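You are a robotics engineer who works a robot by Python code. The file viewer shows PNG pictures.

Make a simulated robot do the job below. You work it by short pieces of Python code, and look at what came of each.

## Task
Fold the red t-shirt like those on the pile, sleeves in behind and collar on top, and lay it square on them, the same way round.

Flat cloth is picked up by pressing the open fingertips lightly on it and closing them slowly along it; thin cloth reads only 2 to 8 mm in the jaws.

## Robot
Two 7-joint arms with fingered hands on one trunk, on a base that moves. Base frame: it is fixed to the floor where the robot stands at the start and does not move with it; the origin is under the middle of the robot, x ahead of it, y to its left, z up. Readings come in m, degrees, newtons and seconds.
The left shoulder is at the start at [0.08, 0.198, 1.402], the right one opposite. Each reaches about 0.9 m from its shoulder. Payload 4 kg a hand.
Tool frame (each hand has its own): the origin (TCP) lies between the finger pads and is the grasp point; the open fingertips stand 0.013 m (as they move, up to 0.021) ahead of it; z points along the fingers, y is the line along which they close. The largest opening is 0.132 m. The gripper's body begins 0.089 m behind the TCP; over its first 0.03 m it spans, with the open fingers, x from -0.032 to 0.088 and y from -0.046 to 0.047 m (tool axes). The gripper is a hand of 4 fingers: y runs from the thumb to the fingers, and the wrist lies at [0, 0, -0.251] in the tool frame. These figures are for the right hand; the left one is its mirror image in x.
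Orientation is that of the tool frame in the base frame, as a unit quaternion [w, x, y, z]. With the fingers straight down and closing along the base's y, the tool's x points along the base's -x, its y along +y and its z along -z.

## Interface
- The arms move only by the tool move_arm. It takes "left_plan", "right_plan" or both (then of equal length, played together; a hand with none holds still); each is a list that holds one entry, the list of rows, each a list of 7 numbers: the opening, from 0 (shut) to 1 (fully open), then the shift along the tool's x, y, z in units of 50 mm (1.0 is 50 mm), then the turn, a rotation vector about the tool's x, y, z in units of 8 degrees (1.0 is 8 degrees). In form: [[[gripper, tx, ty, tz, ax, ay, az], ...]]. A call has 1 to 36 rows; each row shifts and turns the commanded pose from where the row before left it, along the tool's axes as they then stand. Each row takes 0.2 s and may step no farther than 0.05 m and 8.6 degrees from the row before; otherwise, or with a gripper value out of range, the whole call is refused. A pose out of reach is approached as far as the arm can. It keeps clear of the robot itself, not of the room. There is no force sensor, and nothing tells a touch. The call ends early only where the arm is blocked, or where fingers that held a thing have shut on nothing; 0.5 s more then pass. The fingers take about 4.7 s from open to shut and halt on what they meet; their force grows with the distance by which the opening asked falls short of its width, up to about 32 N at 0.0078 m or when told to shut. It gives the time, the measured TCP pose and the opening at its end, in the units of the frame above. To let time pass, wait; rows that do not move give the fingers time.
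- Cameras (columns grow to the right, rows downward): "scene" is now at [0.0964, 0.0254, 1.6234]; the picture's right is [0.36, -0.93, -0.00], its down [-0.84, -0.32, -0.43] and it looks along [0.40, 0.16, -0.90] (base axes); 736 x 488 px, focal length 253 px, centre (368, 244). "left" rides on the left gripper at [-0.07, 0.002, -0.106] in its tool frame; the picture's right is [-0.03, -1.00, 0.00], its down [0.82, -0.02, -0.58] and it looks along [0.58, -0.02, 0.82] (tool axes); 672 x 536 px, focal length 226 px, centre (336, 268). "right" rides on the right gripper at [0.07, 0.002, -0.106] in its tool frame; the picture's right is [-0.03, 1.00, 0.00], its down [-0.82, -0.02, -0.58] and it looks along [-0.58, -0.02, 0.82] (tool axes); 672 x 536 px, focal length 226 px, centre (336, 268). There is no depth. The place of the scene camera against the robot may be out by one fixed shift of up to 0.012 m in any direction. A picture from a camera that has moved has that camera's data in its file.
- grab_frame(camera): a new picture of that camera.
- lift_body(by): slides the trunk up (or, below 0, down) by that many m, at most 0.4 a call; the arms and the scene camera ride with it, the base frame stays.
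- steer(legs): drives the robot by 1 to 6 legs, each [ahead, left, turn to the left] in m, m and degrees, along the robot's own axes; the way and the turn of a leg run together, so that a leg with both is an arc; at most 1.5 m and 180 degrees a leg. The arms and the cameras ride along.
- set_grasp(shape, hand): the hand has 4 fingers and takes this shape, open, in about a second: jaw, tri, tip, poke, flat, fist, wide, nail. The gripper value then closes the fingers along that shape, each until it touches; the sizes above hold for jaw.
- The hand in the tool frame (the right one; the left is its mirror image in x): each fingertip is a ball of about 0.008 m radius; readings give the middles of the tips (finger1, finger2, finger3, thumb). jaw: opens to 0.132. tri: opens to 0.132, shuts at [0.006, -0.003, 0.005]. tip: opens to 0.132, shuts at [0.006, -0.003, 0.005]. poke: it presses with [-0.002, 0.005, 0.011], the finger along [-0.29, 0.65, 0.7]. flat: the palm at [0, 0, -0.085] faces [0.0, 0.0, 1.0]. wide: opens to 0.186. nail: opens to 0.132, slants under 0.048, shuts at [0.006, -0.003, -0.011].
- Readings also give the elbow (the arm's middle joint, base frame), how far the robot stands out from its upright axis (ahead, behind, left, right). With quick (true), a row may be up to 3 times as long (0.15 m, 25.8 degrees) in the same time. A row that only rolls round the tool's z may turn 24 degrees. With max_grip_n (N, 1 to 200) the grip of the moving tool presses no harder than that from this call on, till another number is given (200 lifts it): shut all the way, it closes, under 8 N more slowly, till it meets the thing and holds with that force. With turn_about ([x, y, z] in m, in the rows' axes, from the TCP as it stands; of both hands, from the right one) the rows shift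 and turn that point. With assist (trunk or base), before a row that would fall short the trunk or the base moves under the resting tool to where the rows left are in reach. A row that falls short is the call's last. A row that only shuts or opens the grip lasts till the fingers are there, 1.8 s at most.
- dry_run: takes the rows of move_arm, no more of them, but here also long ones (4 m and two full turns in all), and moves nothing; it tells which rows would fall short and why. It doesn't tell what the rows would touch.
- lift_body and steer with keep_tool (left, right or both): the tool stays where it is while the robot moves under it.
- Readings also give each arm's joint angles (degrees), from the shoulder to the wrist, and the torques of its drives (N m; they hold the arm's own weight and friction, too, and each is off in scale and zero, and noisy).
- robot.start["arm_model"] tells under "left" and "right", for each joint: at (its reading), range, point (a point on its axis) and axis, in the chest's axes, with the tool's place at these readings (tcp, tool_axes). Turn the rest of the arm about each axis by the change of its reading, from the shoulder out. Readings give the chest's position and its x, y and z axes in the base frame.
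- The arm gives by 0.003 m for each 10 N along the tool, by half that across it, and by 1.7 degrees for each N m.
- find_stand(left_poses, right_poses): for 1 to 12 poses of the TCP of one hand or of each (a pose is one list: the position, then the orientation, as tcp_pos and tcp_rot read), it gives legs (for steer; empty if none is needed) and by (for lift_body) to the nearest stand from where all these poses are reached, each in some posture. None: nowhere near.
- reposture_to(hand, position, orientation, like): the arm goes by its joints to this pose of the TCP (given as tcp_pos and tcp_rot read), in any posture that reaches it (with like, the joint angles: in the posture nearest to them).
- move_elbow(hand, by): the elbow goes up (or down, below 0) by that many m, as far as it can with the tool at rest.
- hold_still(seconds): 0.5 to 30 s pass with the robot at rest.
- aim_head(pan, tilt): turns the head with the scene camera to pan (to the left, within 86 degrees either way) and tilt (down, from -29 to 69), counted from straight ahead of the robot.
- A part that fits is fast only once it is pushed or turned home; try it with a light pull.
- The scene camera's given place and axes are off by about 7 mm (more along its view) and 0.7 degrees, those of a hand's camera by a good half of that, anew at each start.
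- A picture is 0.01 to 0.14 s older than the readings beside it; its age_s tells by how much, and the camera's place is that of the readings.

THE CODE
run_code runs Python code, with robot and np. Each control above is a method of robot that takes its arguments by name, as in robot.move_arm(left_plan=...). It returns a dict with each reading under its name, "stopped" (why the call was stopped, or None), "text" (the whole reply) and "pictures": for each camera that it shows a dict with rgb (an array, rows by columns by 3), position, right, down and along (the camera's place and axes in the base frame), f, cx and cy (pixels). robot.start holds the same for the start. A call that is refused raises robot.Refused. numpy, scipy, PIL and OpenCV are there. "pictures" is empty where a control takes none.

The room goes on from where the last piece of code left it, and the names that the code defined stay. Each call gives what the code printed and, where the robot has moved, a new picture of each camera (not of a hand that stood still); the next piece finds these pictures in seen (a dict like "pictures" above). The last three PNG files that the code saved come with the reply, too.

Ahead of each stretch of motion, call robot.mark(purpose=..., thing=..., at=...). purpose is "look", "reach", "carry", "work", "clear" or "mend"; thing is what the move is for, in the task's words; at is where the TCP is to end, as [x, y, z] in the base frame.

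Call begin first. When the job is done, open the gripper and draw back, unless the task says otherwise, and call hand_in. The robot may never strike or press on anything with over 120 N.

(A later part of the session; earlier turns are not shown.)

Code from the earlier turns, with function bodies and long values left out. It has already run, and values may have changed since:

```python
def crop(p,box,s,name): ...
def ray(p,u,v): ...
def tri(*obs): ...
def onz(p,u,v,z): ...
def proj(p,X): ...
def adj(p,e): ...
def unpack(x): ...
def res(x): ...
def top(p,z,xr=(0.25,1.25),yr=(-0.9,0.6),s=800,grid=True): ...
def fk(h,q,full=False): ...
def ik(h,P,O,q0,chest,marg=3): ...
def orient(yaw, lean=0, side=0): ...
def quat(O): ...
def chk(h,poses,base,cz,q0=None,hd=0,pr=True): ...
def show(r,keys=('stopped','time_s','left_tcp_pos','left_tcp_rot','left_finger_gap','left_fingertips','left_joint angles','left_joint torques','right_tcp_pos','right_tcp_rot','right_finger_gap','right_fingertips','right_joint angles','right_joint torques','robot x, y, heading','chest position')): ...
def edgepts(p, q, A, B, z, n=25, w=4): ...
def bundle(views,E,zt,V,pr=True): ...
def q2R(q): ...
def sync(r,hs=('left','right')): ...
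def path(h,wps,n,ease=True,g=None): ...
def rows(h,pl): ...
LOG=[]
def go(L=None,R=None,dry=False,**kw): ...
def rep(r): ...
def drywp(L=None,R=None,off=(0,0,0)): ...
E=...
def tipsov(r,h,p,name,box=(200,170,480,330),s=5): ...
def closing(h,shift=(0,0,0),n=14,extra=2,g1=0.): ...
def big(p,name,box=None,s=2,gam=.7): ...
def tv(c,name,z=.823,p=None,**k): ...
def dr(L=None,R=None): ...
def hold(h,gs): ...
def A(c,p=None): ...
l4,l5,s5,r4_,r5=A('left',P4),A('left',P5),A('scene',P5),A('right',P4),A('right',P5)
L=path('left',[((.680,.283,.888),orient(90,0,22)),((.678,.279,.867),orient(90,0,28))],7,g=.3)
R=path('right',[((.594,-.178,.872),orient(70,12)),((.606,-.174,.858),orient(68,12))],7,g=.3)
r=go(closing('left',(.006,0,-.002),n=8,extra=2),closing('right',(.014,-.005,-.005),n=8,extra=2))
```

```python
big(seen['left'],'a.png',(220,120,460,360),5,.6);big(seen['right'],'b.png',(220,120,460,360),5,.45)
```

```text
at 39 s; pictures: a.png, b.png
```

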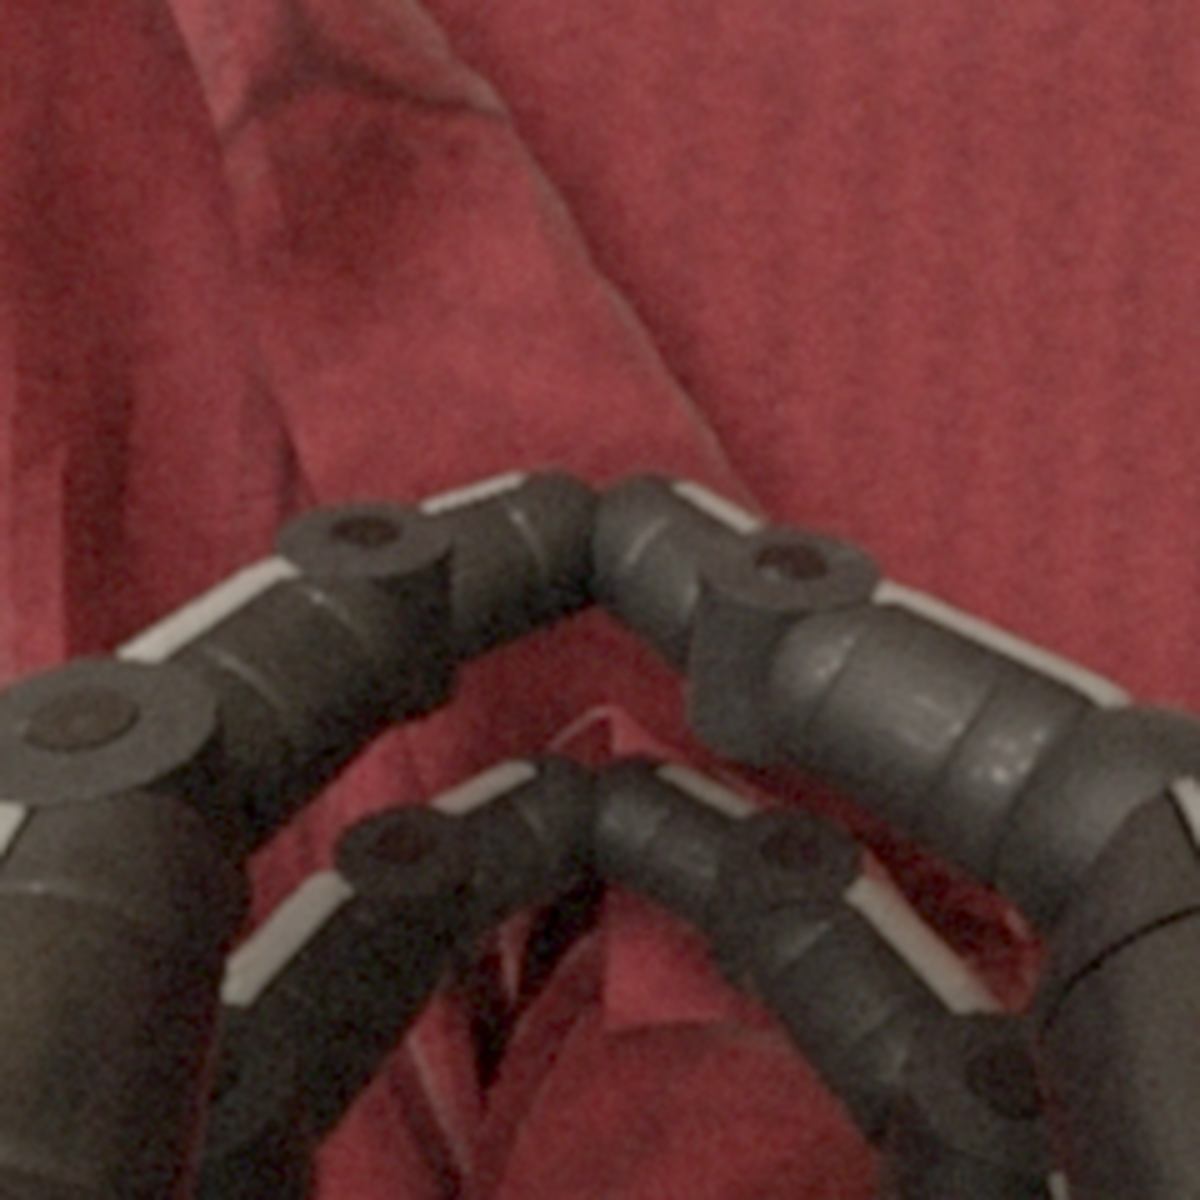

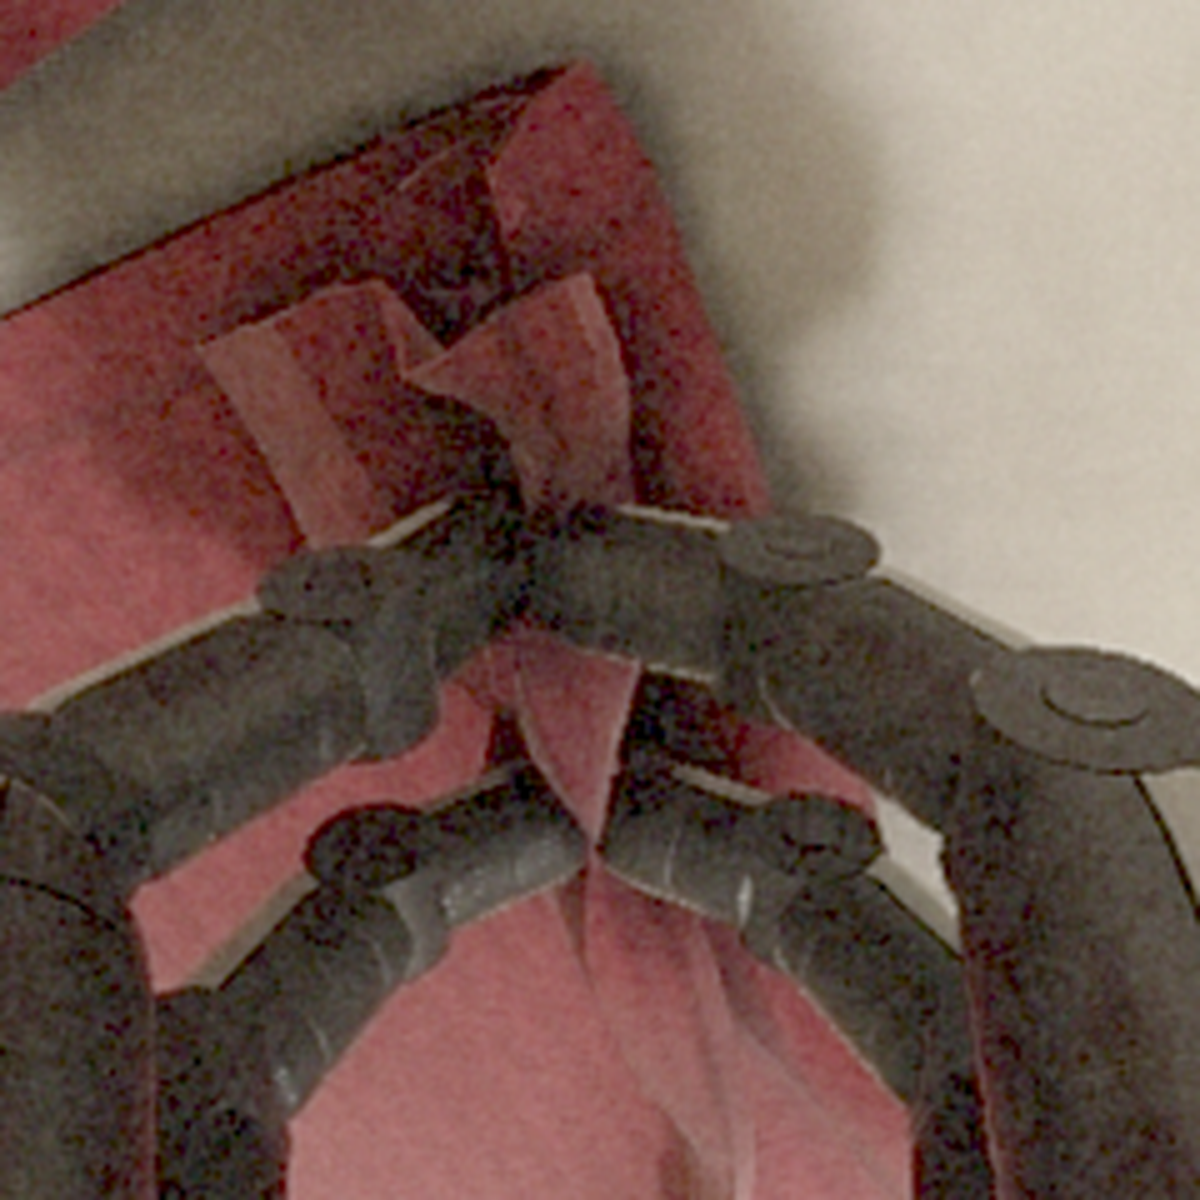

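```python
P7=seen
CT={}
for h in('left','right'):
    O=q2R(r[h+'_tcp_rot']);P=np.array(r[h+'_tcp_pos']);p=seen[h]
    CT[h]=dict(position=O.T@(np.array(p['position'])-P),right=O.T@p['right'],down=O.T@p['down'],along=O.T@p['along'])
def cam(h,r):
    O=q2R(r[h+'_tcp_rot']);P=np.array(r[h+'_tcp_pos']);c=CT[h]
    return adj(dict(position=P+O@c['position'],right=O@c['right'],down=O@c['down'],along=O@c['along'],f=225.6,cx=336,cy=268),E[h])
l6=cam('left',LOG[-2]);l7=A('left')
print('tip',tri((l5,312,250.7),(l6,325.6,286)))
print('curl',tri((l5,334,234),(l6,220+698/5,120+718/5)))
print('curl2',tri((l5,343,277),(l6,220+738/5,120+935/5)))
print('junction',tri((l5,276,126),(l6,220+365/5,120+75/5)))
print('curl now',onz(l7,220+608/5,120+708/5,.85),onz(l7,220+608/5,120+708/5,.84))
print('low corner',tri((l5,170+565/4,1230/4),(l6,314,392)))
print('armpit',tri((l5,170+660/4,1290/4),(l6,351,423)))
```

```text
tip (array([0.6703, 0.2628, 0.8583]), [0.0008, 0.0008])
curl (array([0.6895, 0.2769, 0.8565]), [0.002, 0.002])
curl2 (array([0.6935, 0.2582, 0.8866]), [0.0011, 0.0011])
junction (array([0.6513, 0.3499, 0.8533]), [0.0002, 0.0002])
curl now [0.6864 0.2775 0.85  ] [0.6868 0.2765 0.84  ]
low corner (array([0.6635, 0.1839, 0.8456]), [0.0003, 0.0003])
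armpit (array([0.6897, 0.1603, 0.8457]), [0.0001, 0.0001])
at 39 s; pictures: none, as the robot has not moved
```

```python
L=path('left',[((.680,.276,.872),orient(90,0,28))],9,g=list(np.minimum(.3,np.arange(1,10)*.04)))
R=path('right',[((.648,-.188,.868),orient(78,-5)),((.678,-.193,.856),orient(88,-24))],9)
if dr(L,R): r=go(L,R)
```

```text
every row is in reach
t 43.7 stopped None chest [0.2248, 0.0289, 1.3468]
left [0.6796 0.2756 0.8724] dev mm [-0.4 -0.4  0.4] deg [0.1 0.2 0.1] gap 0.0396 tip bottom z [0.8677 0.8514 0.8517 0.8685]
   tips [[-0.0169, 0.0274, 0.0054], [0.0185, 0.0278, 0.005], [0.0178, -0.0277, 0.0048], [-0.0177, -0.0284, 0.0047]]
   q [-10.3, -17.7, 53.2, 65.7, 102.8, 132.5, -44.8] tau [0.09, 11.06, 10.9, 6.35, -0.77, -0.3, -0.02]
right [ 0.6788 -0.1929  0.8556] dev mm [ 0.8  0.1 -0.4] deg [-0.2 -0.1 -0.4] gap 0.0086 tip bottom z [0.8489 0.849  0.8424 0.8402]
   tips [[0.0172, 0.0015, -0.0004], [-0.0176, 0.0071, 0.0013], [-0.018, -0.0071, 0.0022], [0.0193, -0.0097, 0.0042]]
   q [2.8, 2.6, 62.0, 22.3, 122.2, 143.4, -57.2] tau [-0.07, 10.01, 14.54, 6.98, -0.11, 0.2, 0.07]
at 44 s; pictures: scene, right, left
```

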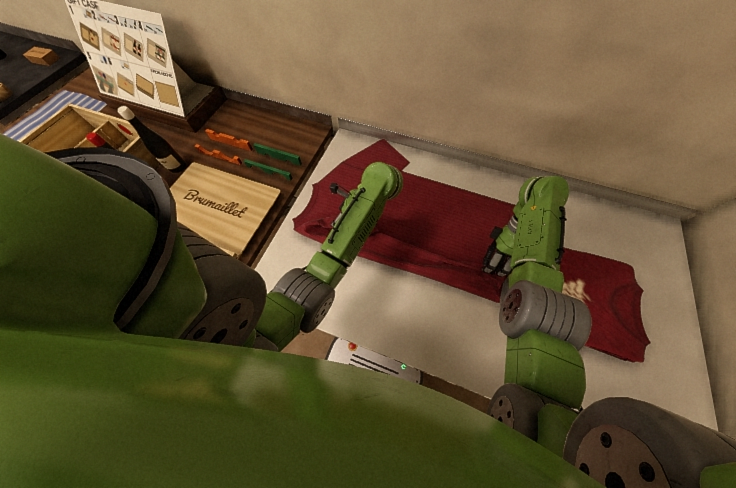

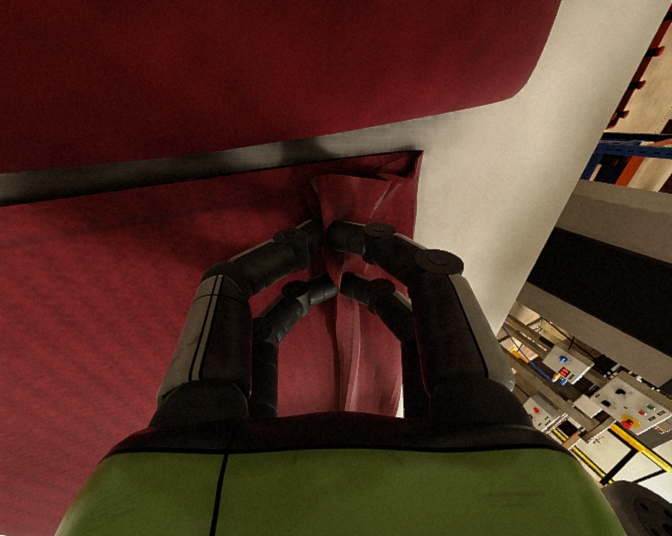

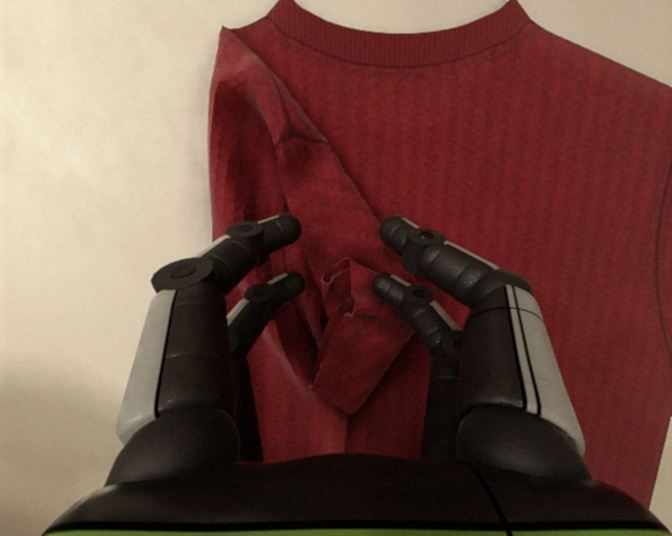

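```python
P8=seen
big(seen['left'],'a.png',(220,180,460,440),5,.6);big(seen['right'],'b.png',(220,120,500,420),4,.45)
```

```text
at 44 s; pictures: a.png, b.png
```

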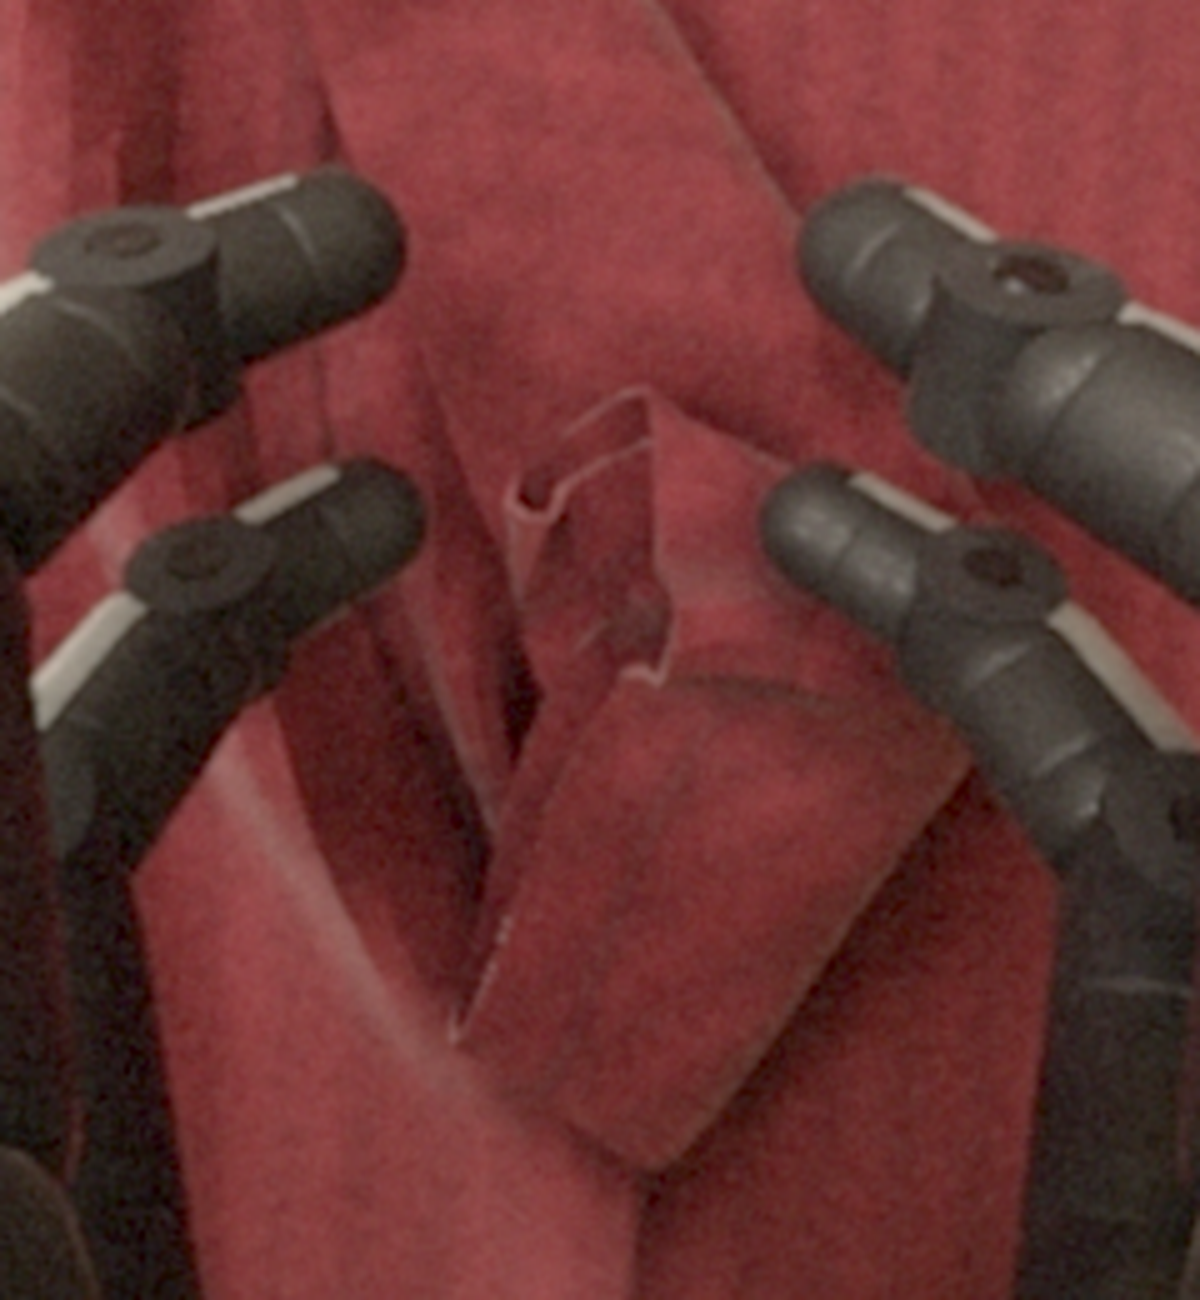

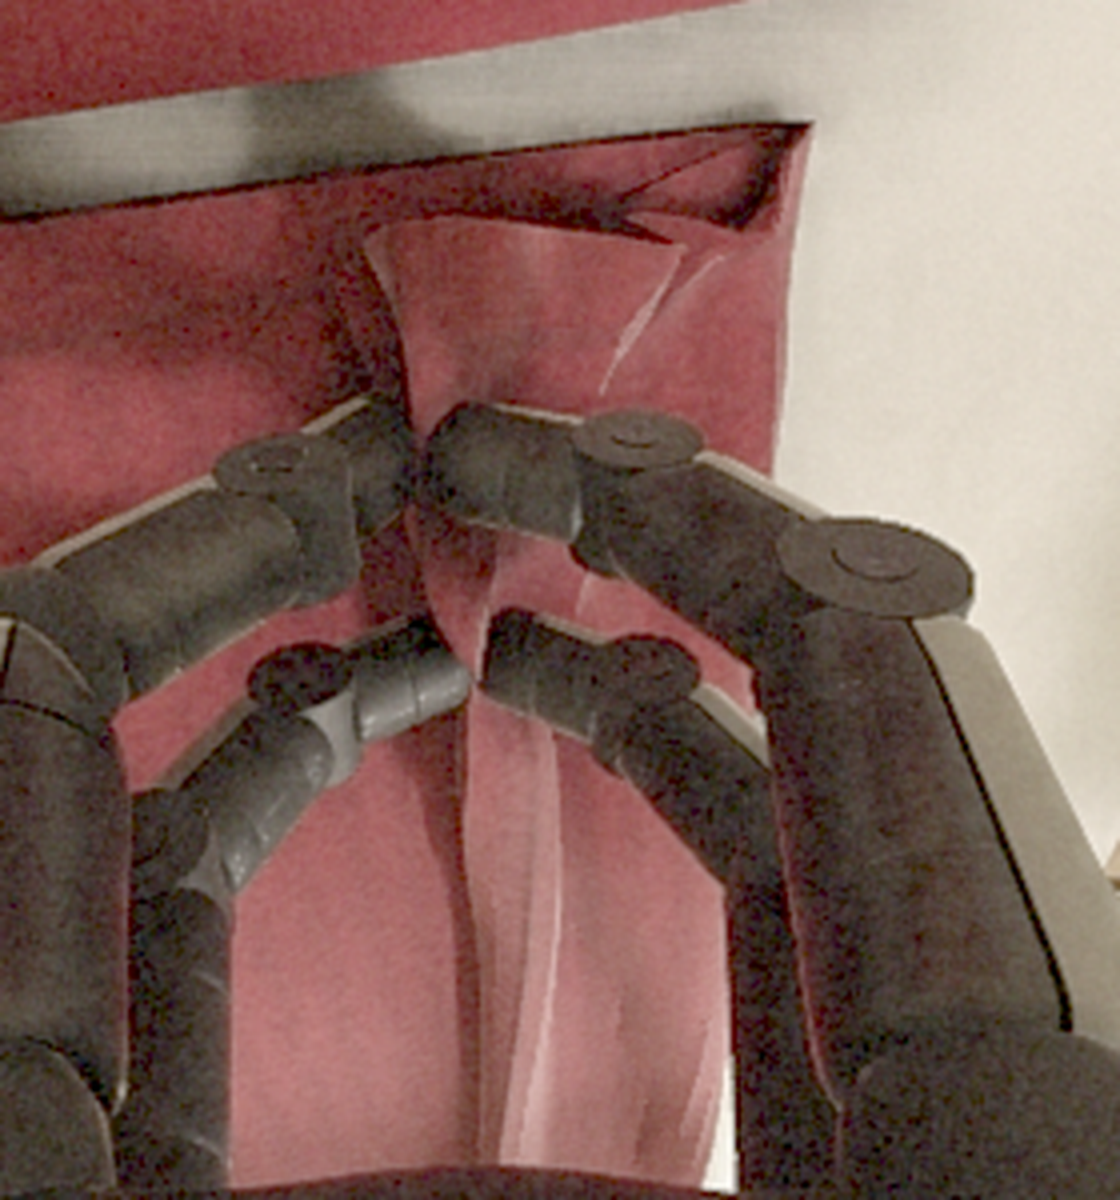

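```python
print('fold end',onz(A('right'),422,151,.833))
L=path('left',[((.683,.268,.860),orient(90,0,35))],5,g=.24)
R=path('right',[((.692,-.200,.852),orient(90,-28))],5)
if dr(L,R):
    r=go(L,R)
    P9={c:robot.grab_frame(camera=c)['pictures'][c] for c in('left','right')}
    print('fold end',onz(A('right',P9),422,151,.833))
    big(P9['left'],'a.png',(220,180,460,440),5,.6);big(P9['right'],'b.png',(220,120,500,420),4,.45)
```

```text
fold end [ 0.6056 -0.2416  0.833 ]
every row is in reach
t 45.1 stopped None chest [0.225, 0.0286, 1.3469]
left [0.6825 0.267  0.8605] dev mm [-0.5 -1.   0.5] deg [0.1 0.3 0.1] gap 0.0317 tip bottom z [0.8573 0.8379 0.8381 0.8583]
   tips [[-0.0182, 0.0237, 0.0071], [0.0184, 0.0238, 0.0051], [0.018, -0.0243, 0.0048], [-0.0181, -0.0238, 0.0055]]
   q [-15.2, -14.1, 49.6, 61.0, 97.1, 131.6, -39.2] tau [0.89, 10.58, 10.72, 6.82, -0.85, -0.51, -0.01]
right [ 0.6927 -0.2004  0.8518] dev mm [ 0.7 -0.4 -0.2] deg [-0.3 -0.3 -0.1] gap 0.0086 tip bottom z [0.8449 0.8459 0.8385 0.8357]
   tips [[0.0172, 0.0015, -0.0004], [-0.0176, 0.0071, 0.0013], [-0.018, -0.0071, 0.0022], [0.0193, -0.0097, 0.0042]]
   q [3.4, 13.8, 53.0, 16.0, 122.2, 142.5, -59.4] tau [-0.46, 11.07, 14.79, 7.04, -0.25, 0.24, 0.13]
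fold end [ 0.6195 -0.2512  0.833 ]
at 45 s; pictures: scene, right, left, a.png, b.png
```

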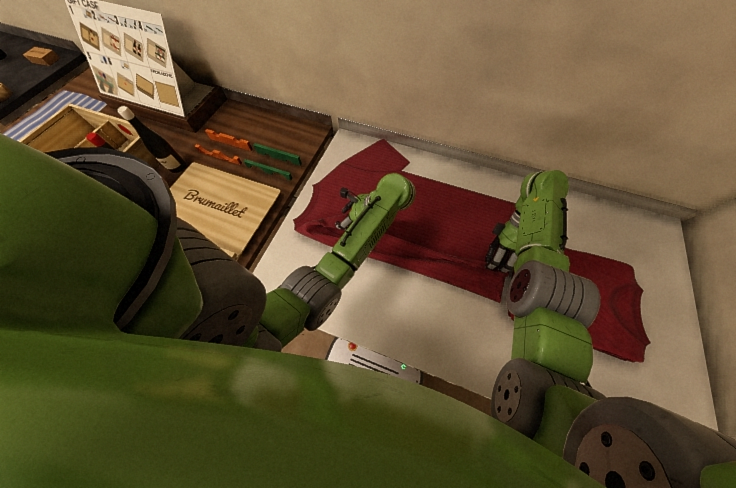

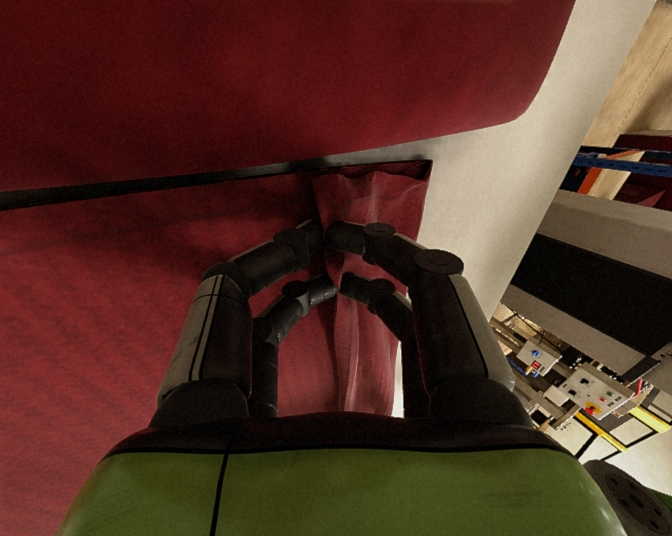

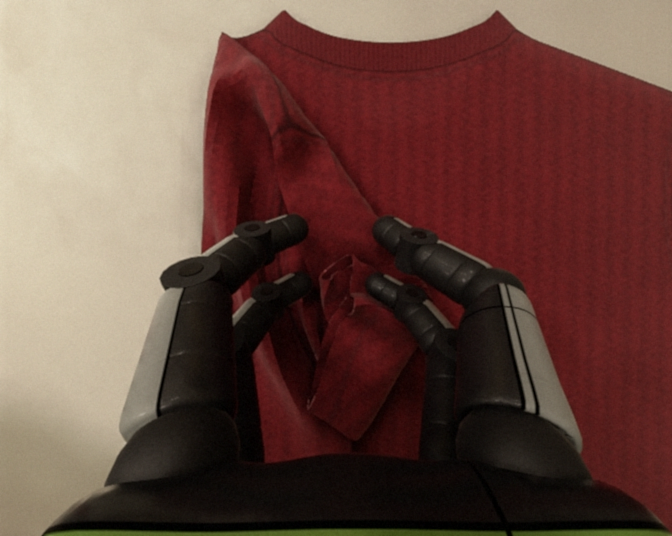

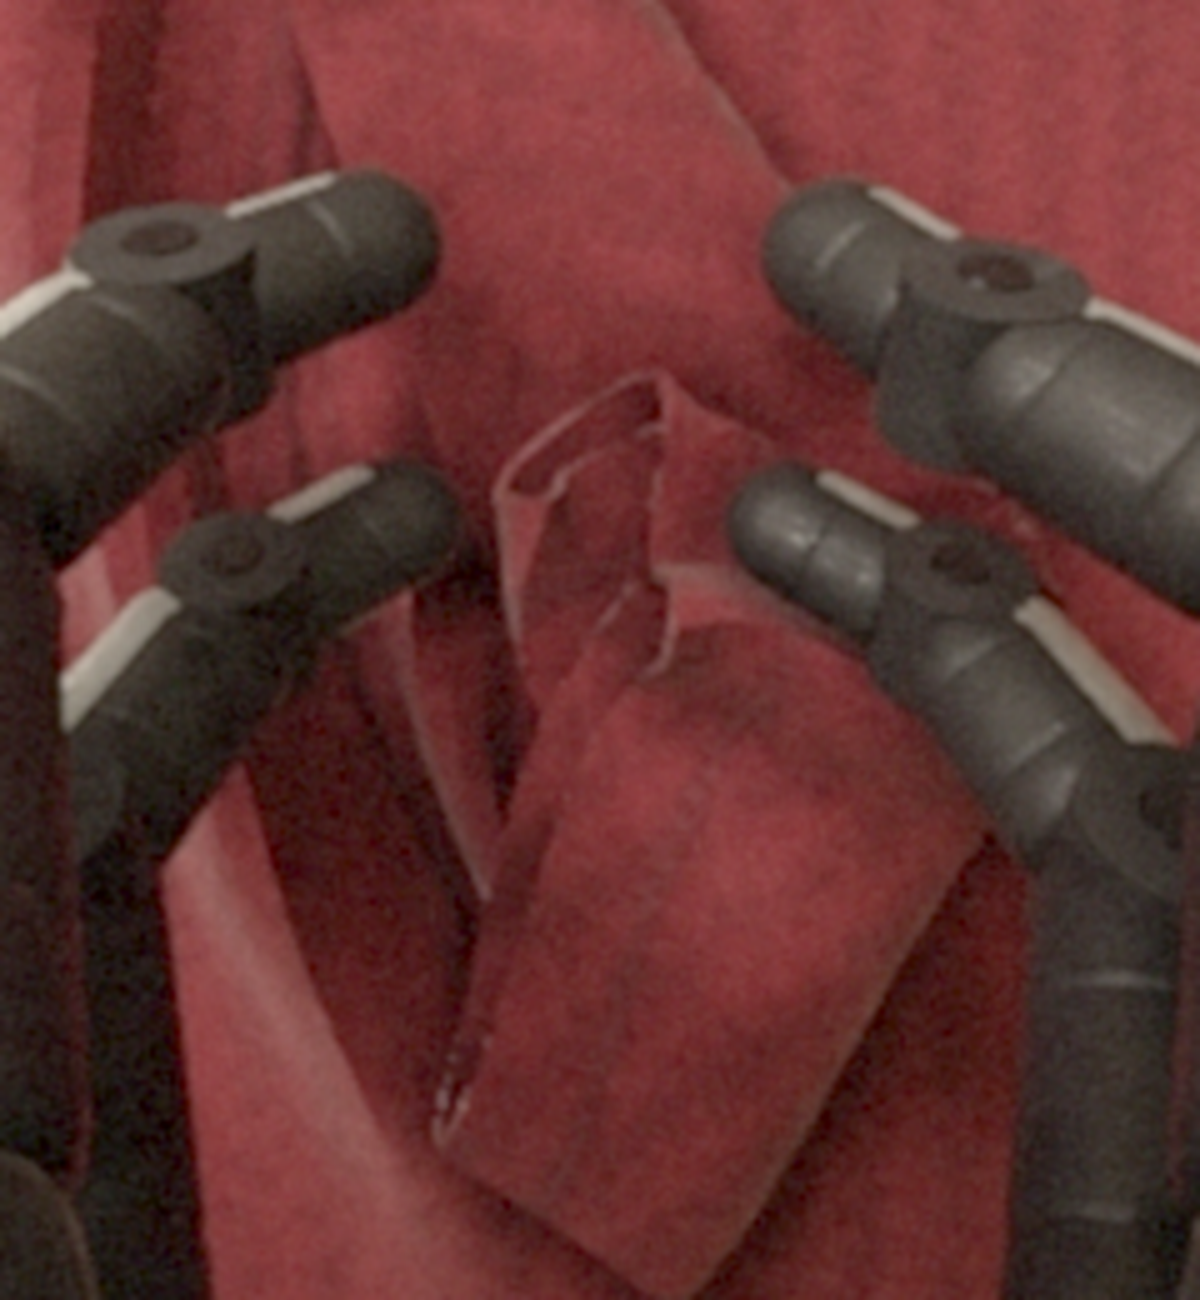

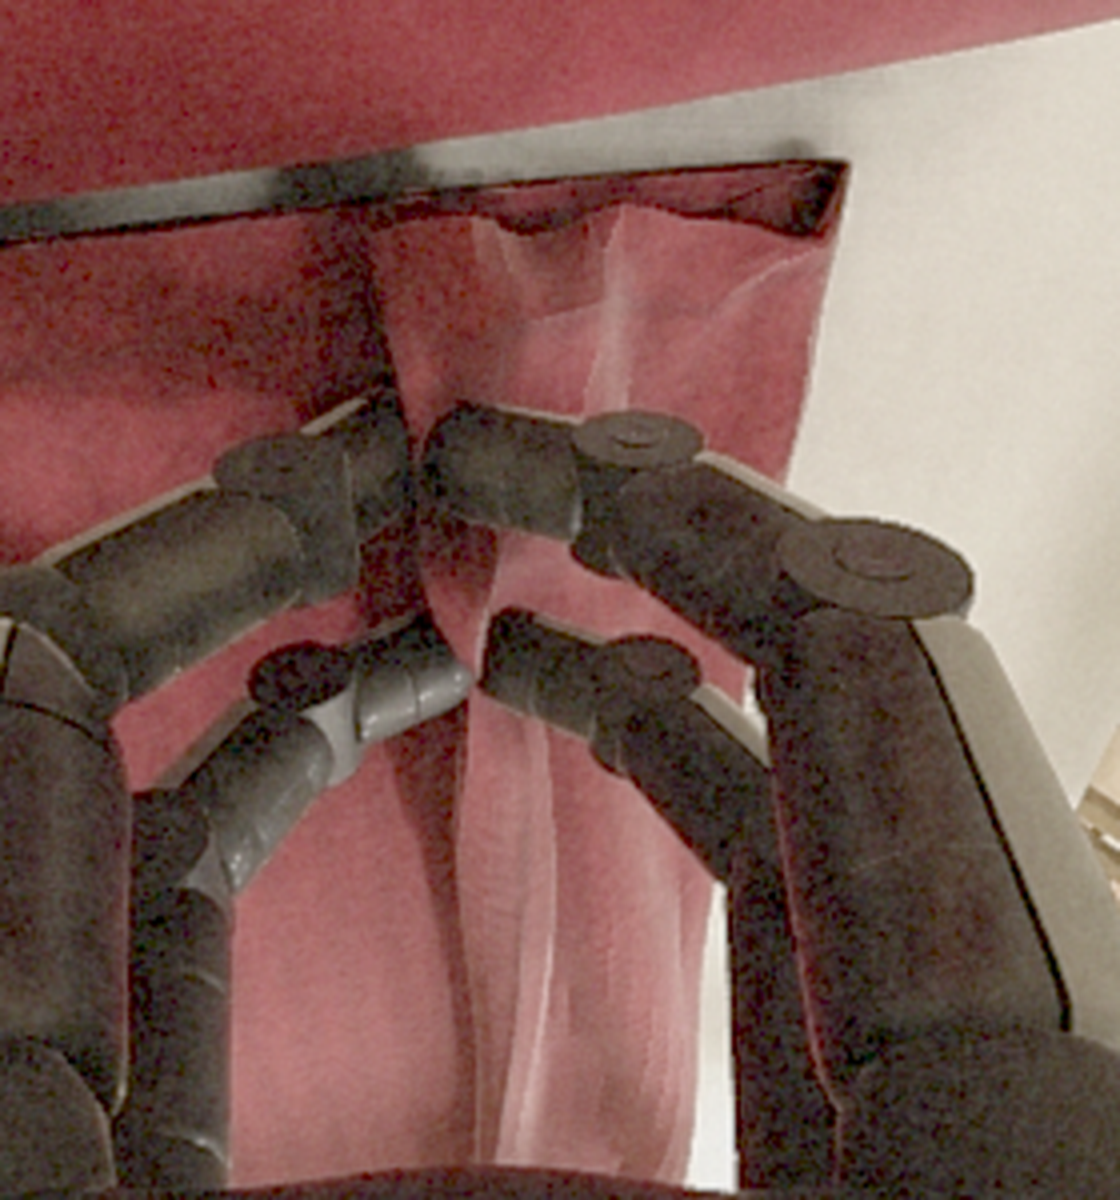

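```python
print('fold end',onz(A('right',P9),432,160,.833))
L=closing('left',(-.004,0,-.002),n=7,extra=3)
R=hold('right',[.04,.08])+path('right',[((.715,-.200,.862),orient(90,-24)),((.765,-.198,.92),orient(90,-3))],8,g=list(np.linspace(.11,.3,8)))
if dr(L,R):
    r=go(L,R)
    P10={c:robot.grab_frame(camera=c)['pictures'][c] for c in('left','right')}
    big(P10['left'],'a.png',(220,180,460,440),5,.6);big(P10['right'],'b.png',(300,100,672,420),3,.45)
```

```text
fold end [ 0.6086 -0.2446  0.833 ]
every row is in reach
t 48.0 stopped None chest [0.2243, 0.0287, 1.3469]
left [0.678  0.2671 0.8585] dev mm [-1.  -0.9  0.5] deg [-0.   0.4  0.2] gap 0.0 tip bottom z [0.8557 0.8378 0.8387 0.8573]
   tips [[-0.0173, 0.0051, 0.0058], [0.0178, 0.0078, 0.0031], [0.0179, -0.008, 0.0018], [-0.0187, -0.0044, 0.0047]]
   q [-15.3, -14.9, 49.6, 61.7, 97.3, 131.5, -39.0] tau [0.17, 11.34, 10.51, 6.55, -0.75, -0.44, 0.01]
right [ 0.7651 -0.1984  0.9212] dev mm [ 0.1 -0.4  1.2] deg [-0.3 -0.4 -0.2] gap 0.04 tip bottom z [0.9091 0.9099 0.9071 0.9069]
   tips [[0.0184, 0.0282, 0.0055], [-0.018, 0.028, 0.0045], [-0.0177, -0.0283, 0.0047], [0.018, -0.0277, 0.0052]]
   q [3.3, 0.6, 63.5, 39.2, 129.7, 134.3, -53.2] tau [-0.06, 10.68, 14.65, 7.07, -0.2, 0.33, 0.06]
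at 48 s; pictures: scene, right, left, a.png, b.png
```

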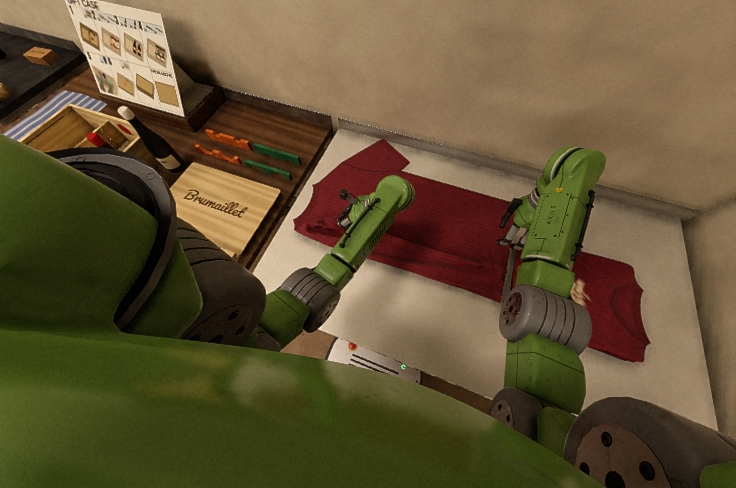

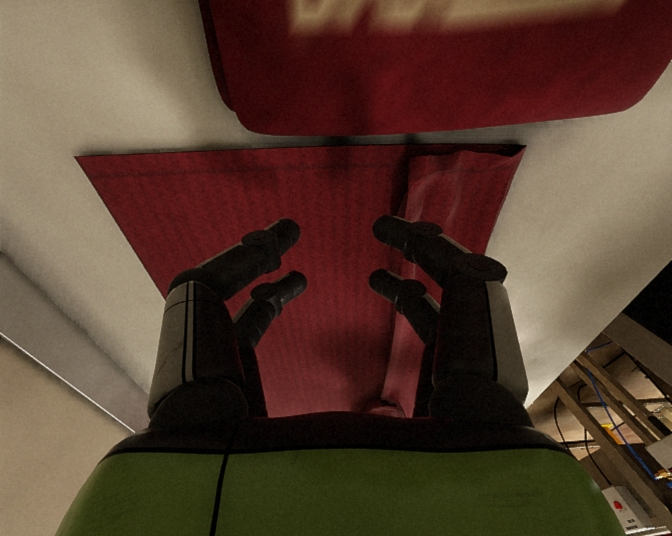

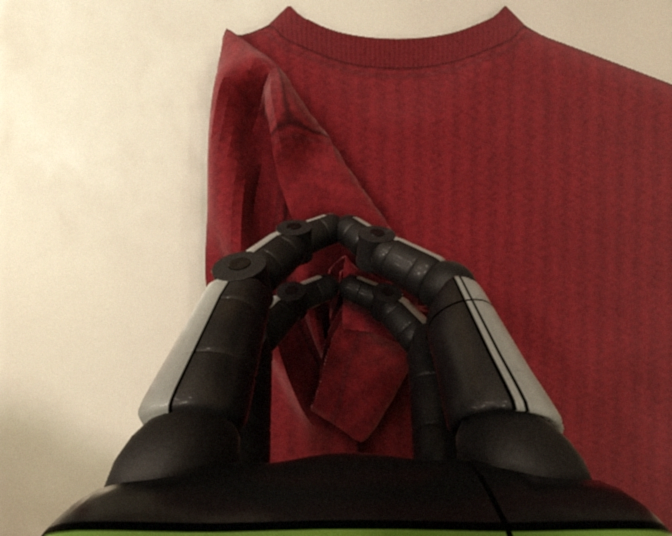

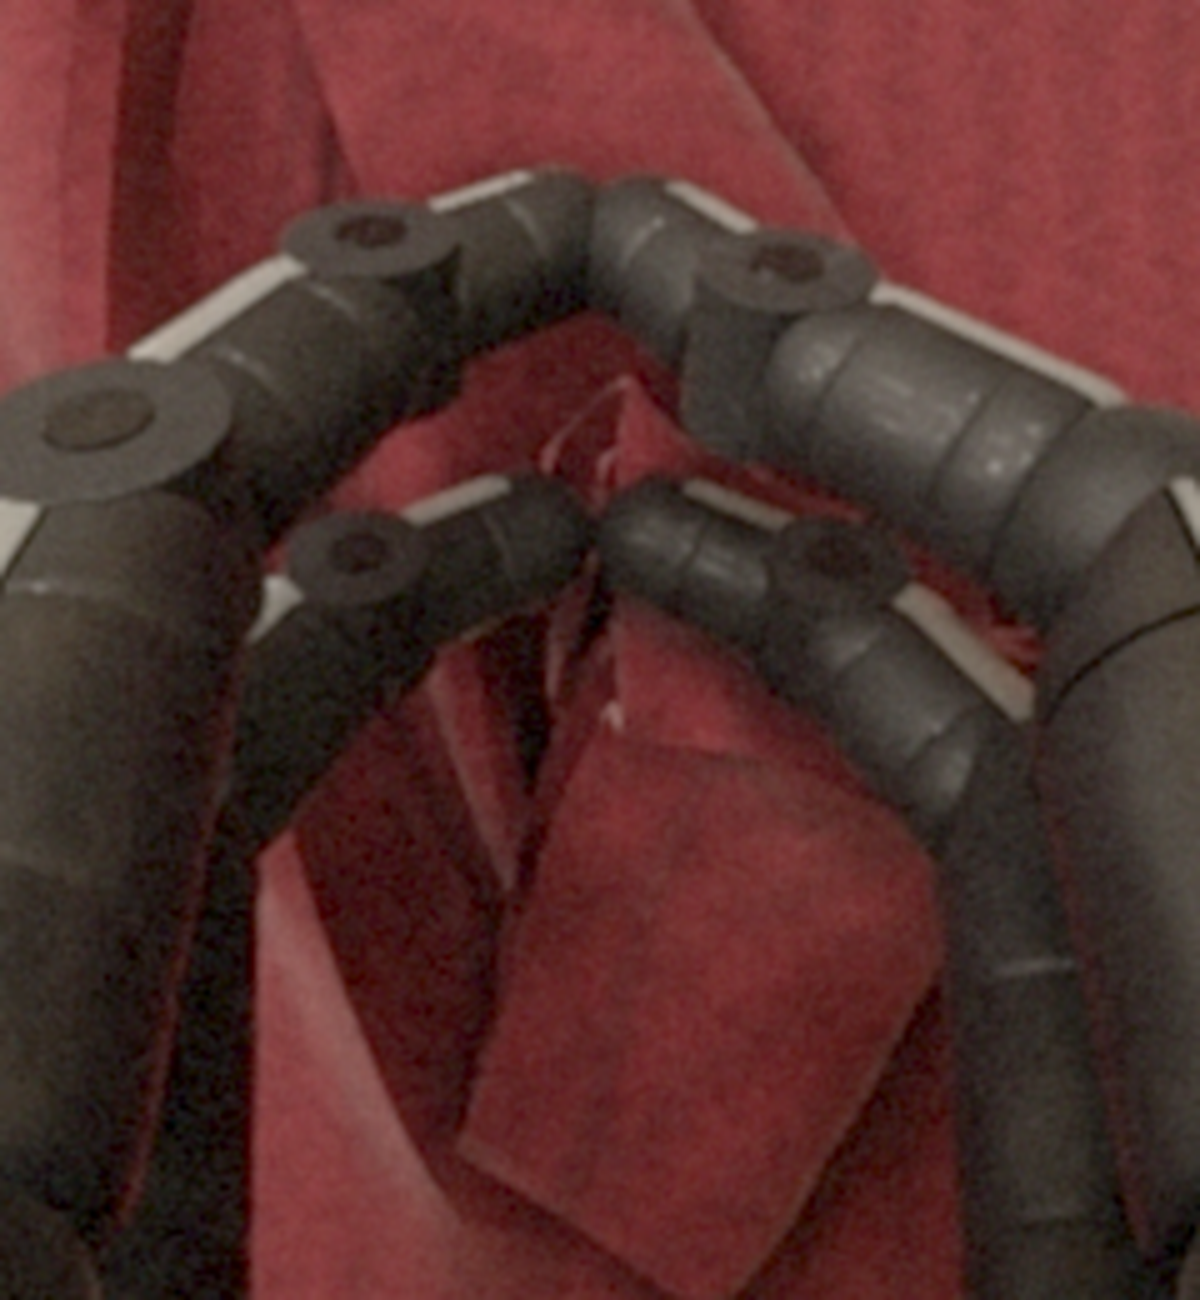

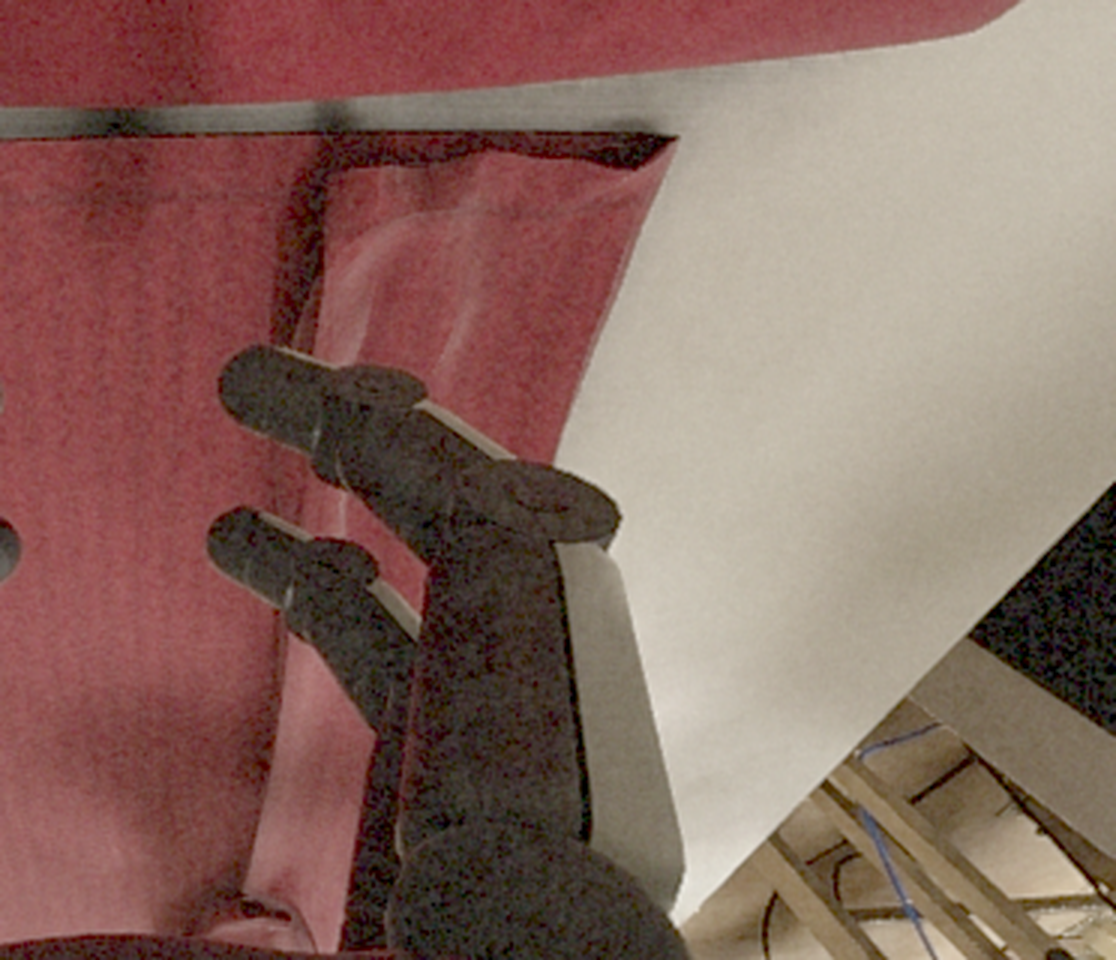

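```python
L=path('left',[((.700,.272,.886),orient(90,0,33)),((.755,.282,.895),orient(90,-3,28))],7)
if dr(L):
    r=go(L)
```

```text
every row is in reach
t 52.2 stopped None chest [0.2254, 0.0288, 1.3468]
left [0.754  0.2817 0.8946] dev mm [-1.  -0.3 -0.4] deg [-0.1  0.6  0.1] gap 0.0 tip bottom z [0.8899 0.876  0.8762 0.891 ]
   tips [[-0.0173, 0.0051, 0.0058], [0.0178, 0.0078, 0.0031], [0.0186, -0.0065, 0.0015], [-0.0187, -0.0044, 0.0047]]
   q [-7.6, 3.0, 47.8, 49.1, 102.2, 133.9, -47.6] tau [0.45, 15.82, 11.97, 6.71, -0.59, -0.44, -0.01]
right [ 0.7654 -0.1984  0.921 ] dev mm [ 0.4 -0.4  1. ] deg [-0.3 -0.2 -0.2] gap 0.04 tip bottom z [0.909  0.9097 0.9068 0.9066]
   tips [[0.0184, 0.0282, 0.0055], [-0.018, 0.028, 0.0045], [-0.0177, -0.0283, 0.0047], [0.018, -0.0277, 0.0052]]
   q [3.4, 0.5, 63.6, 39.2, 129.6, 134.4, -53.3] tau [-0.47, 10.28, 15.38, 7.08, -0.16, 0.34, 0.07]
at 52 s; pictures: scene, left
```

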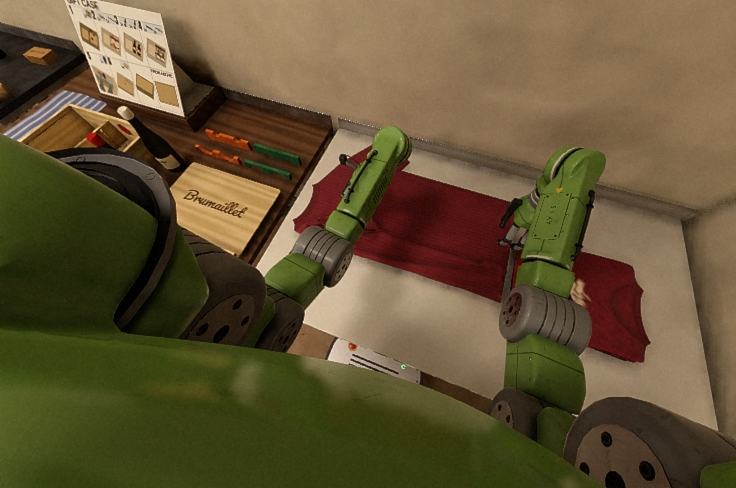

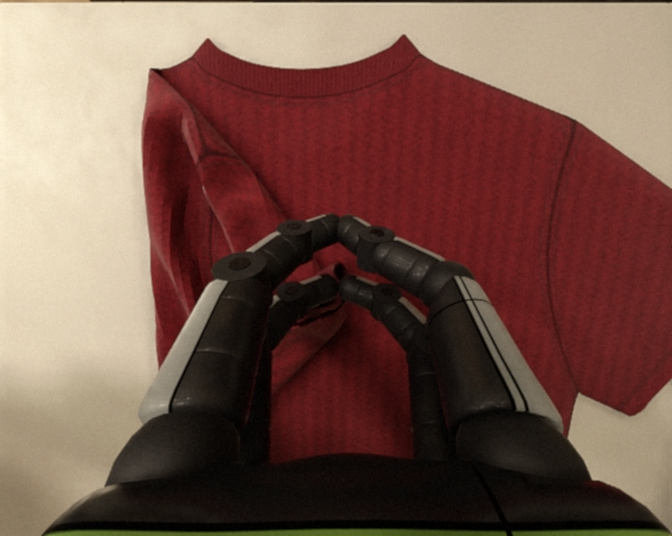

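```python
big(seen['left'],'a.png',(130,50,460,440),3,.6);tv('left','b.png',z=.835,xr=(.5,.95),yr=(.05,.5),s=2200)
```

```text
at 52 s; pictures: a.png, b.png
```

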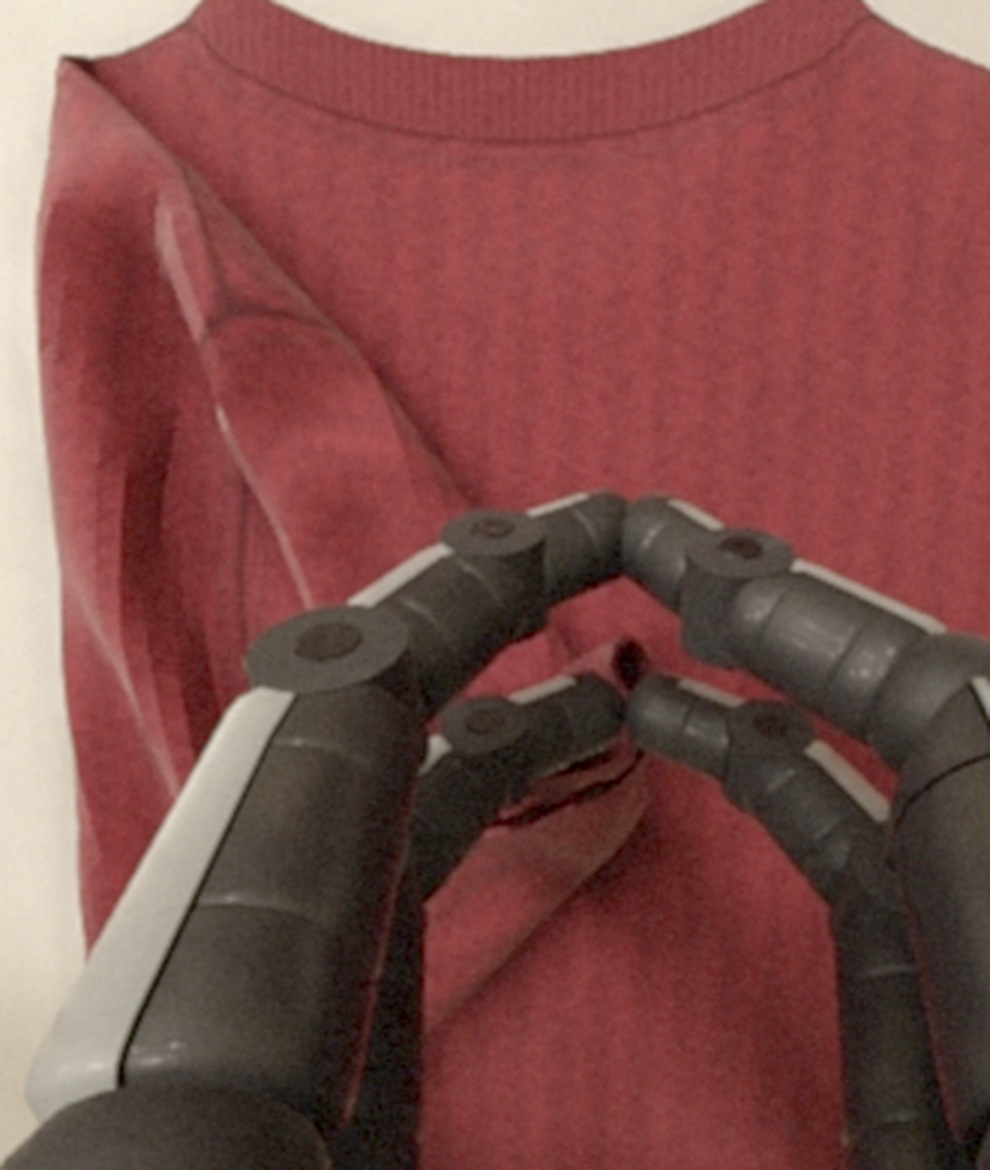

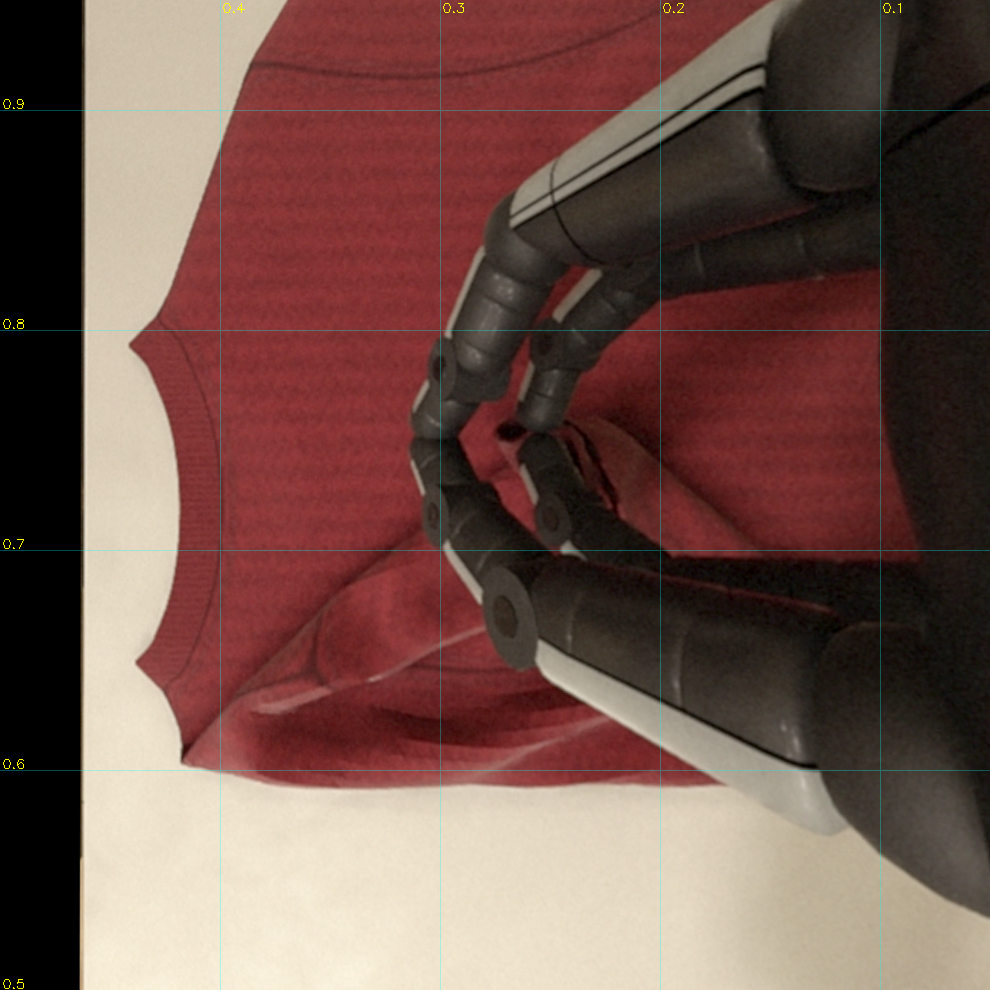

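```python
L=path('left',[((.790,.296,.882),orient(90,-6,25)),((.816,.303,.858),orient(90,-10,22))],6)
if dr(L):
    r=go(L)
    p=robot.grab_frame(camera='left')['pictures']
    big(p['left'],'a.png',(50,50,460,440),3,.6);tv('left','b.png',z=.835,p=p,xr=(.5,.95),yr=(.05,.5),s=2200)
```

```text
every row is in reach
t 54.2 stopped None chest [0.2259, 0.0289, 1.3469]
left [0.8159 0.3022 0.8577] dev mm [-0.1 -0.8 -0.3] deg [-0.   0.5 -0.1] gap 0.0 tip bottom z [0.8518 0.8415 0.8403 0.8517]
   tips [[-0.0173, 0.0051, 0.0058], [0.0178, 0.0078, 0.0031], [0.0186, -0.0065, 0.0015], [-0.0187, -0.0044, 0.0047]]
   q [-1.7, 34.3, 21.6, 30.4, 117.2, 120.6, -38.4] tau [0.29, 21.98, 11.93, 6.58, -0.55, -0.23, -0.03]
right [ 0.7654 -0.1983  0.9211] dev mm [ 0.4 -0.3  1.1] deg [-0.3 -0.2 -0.2] gap 0.04 tip bottom z [0.9091 0.9098 0.9069 0.9067]
   tips [[0.0184, 0.0282, 0.0055], [-0.018, 0.028, 0.0045], [-0.0177, -0.0283, 0.0047], [0.018, -0.0277, 0.0052]]
   q [3.4, 0.3, 63.8, 39.3, 129.6, 134.4, -53.3] tau [-0.41, 10.18, 15.47, 7.45, -0.11, 0.2, 0.07]
at 54 s; pictures: scene, left, a.png, b.png
```

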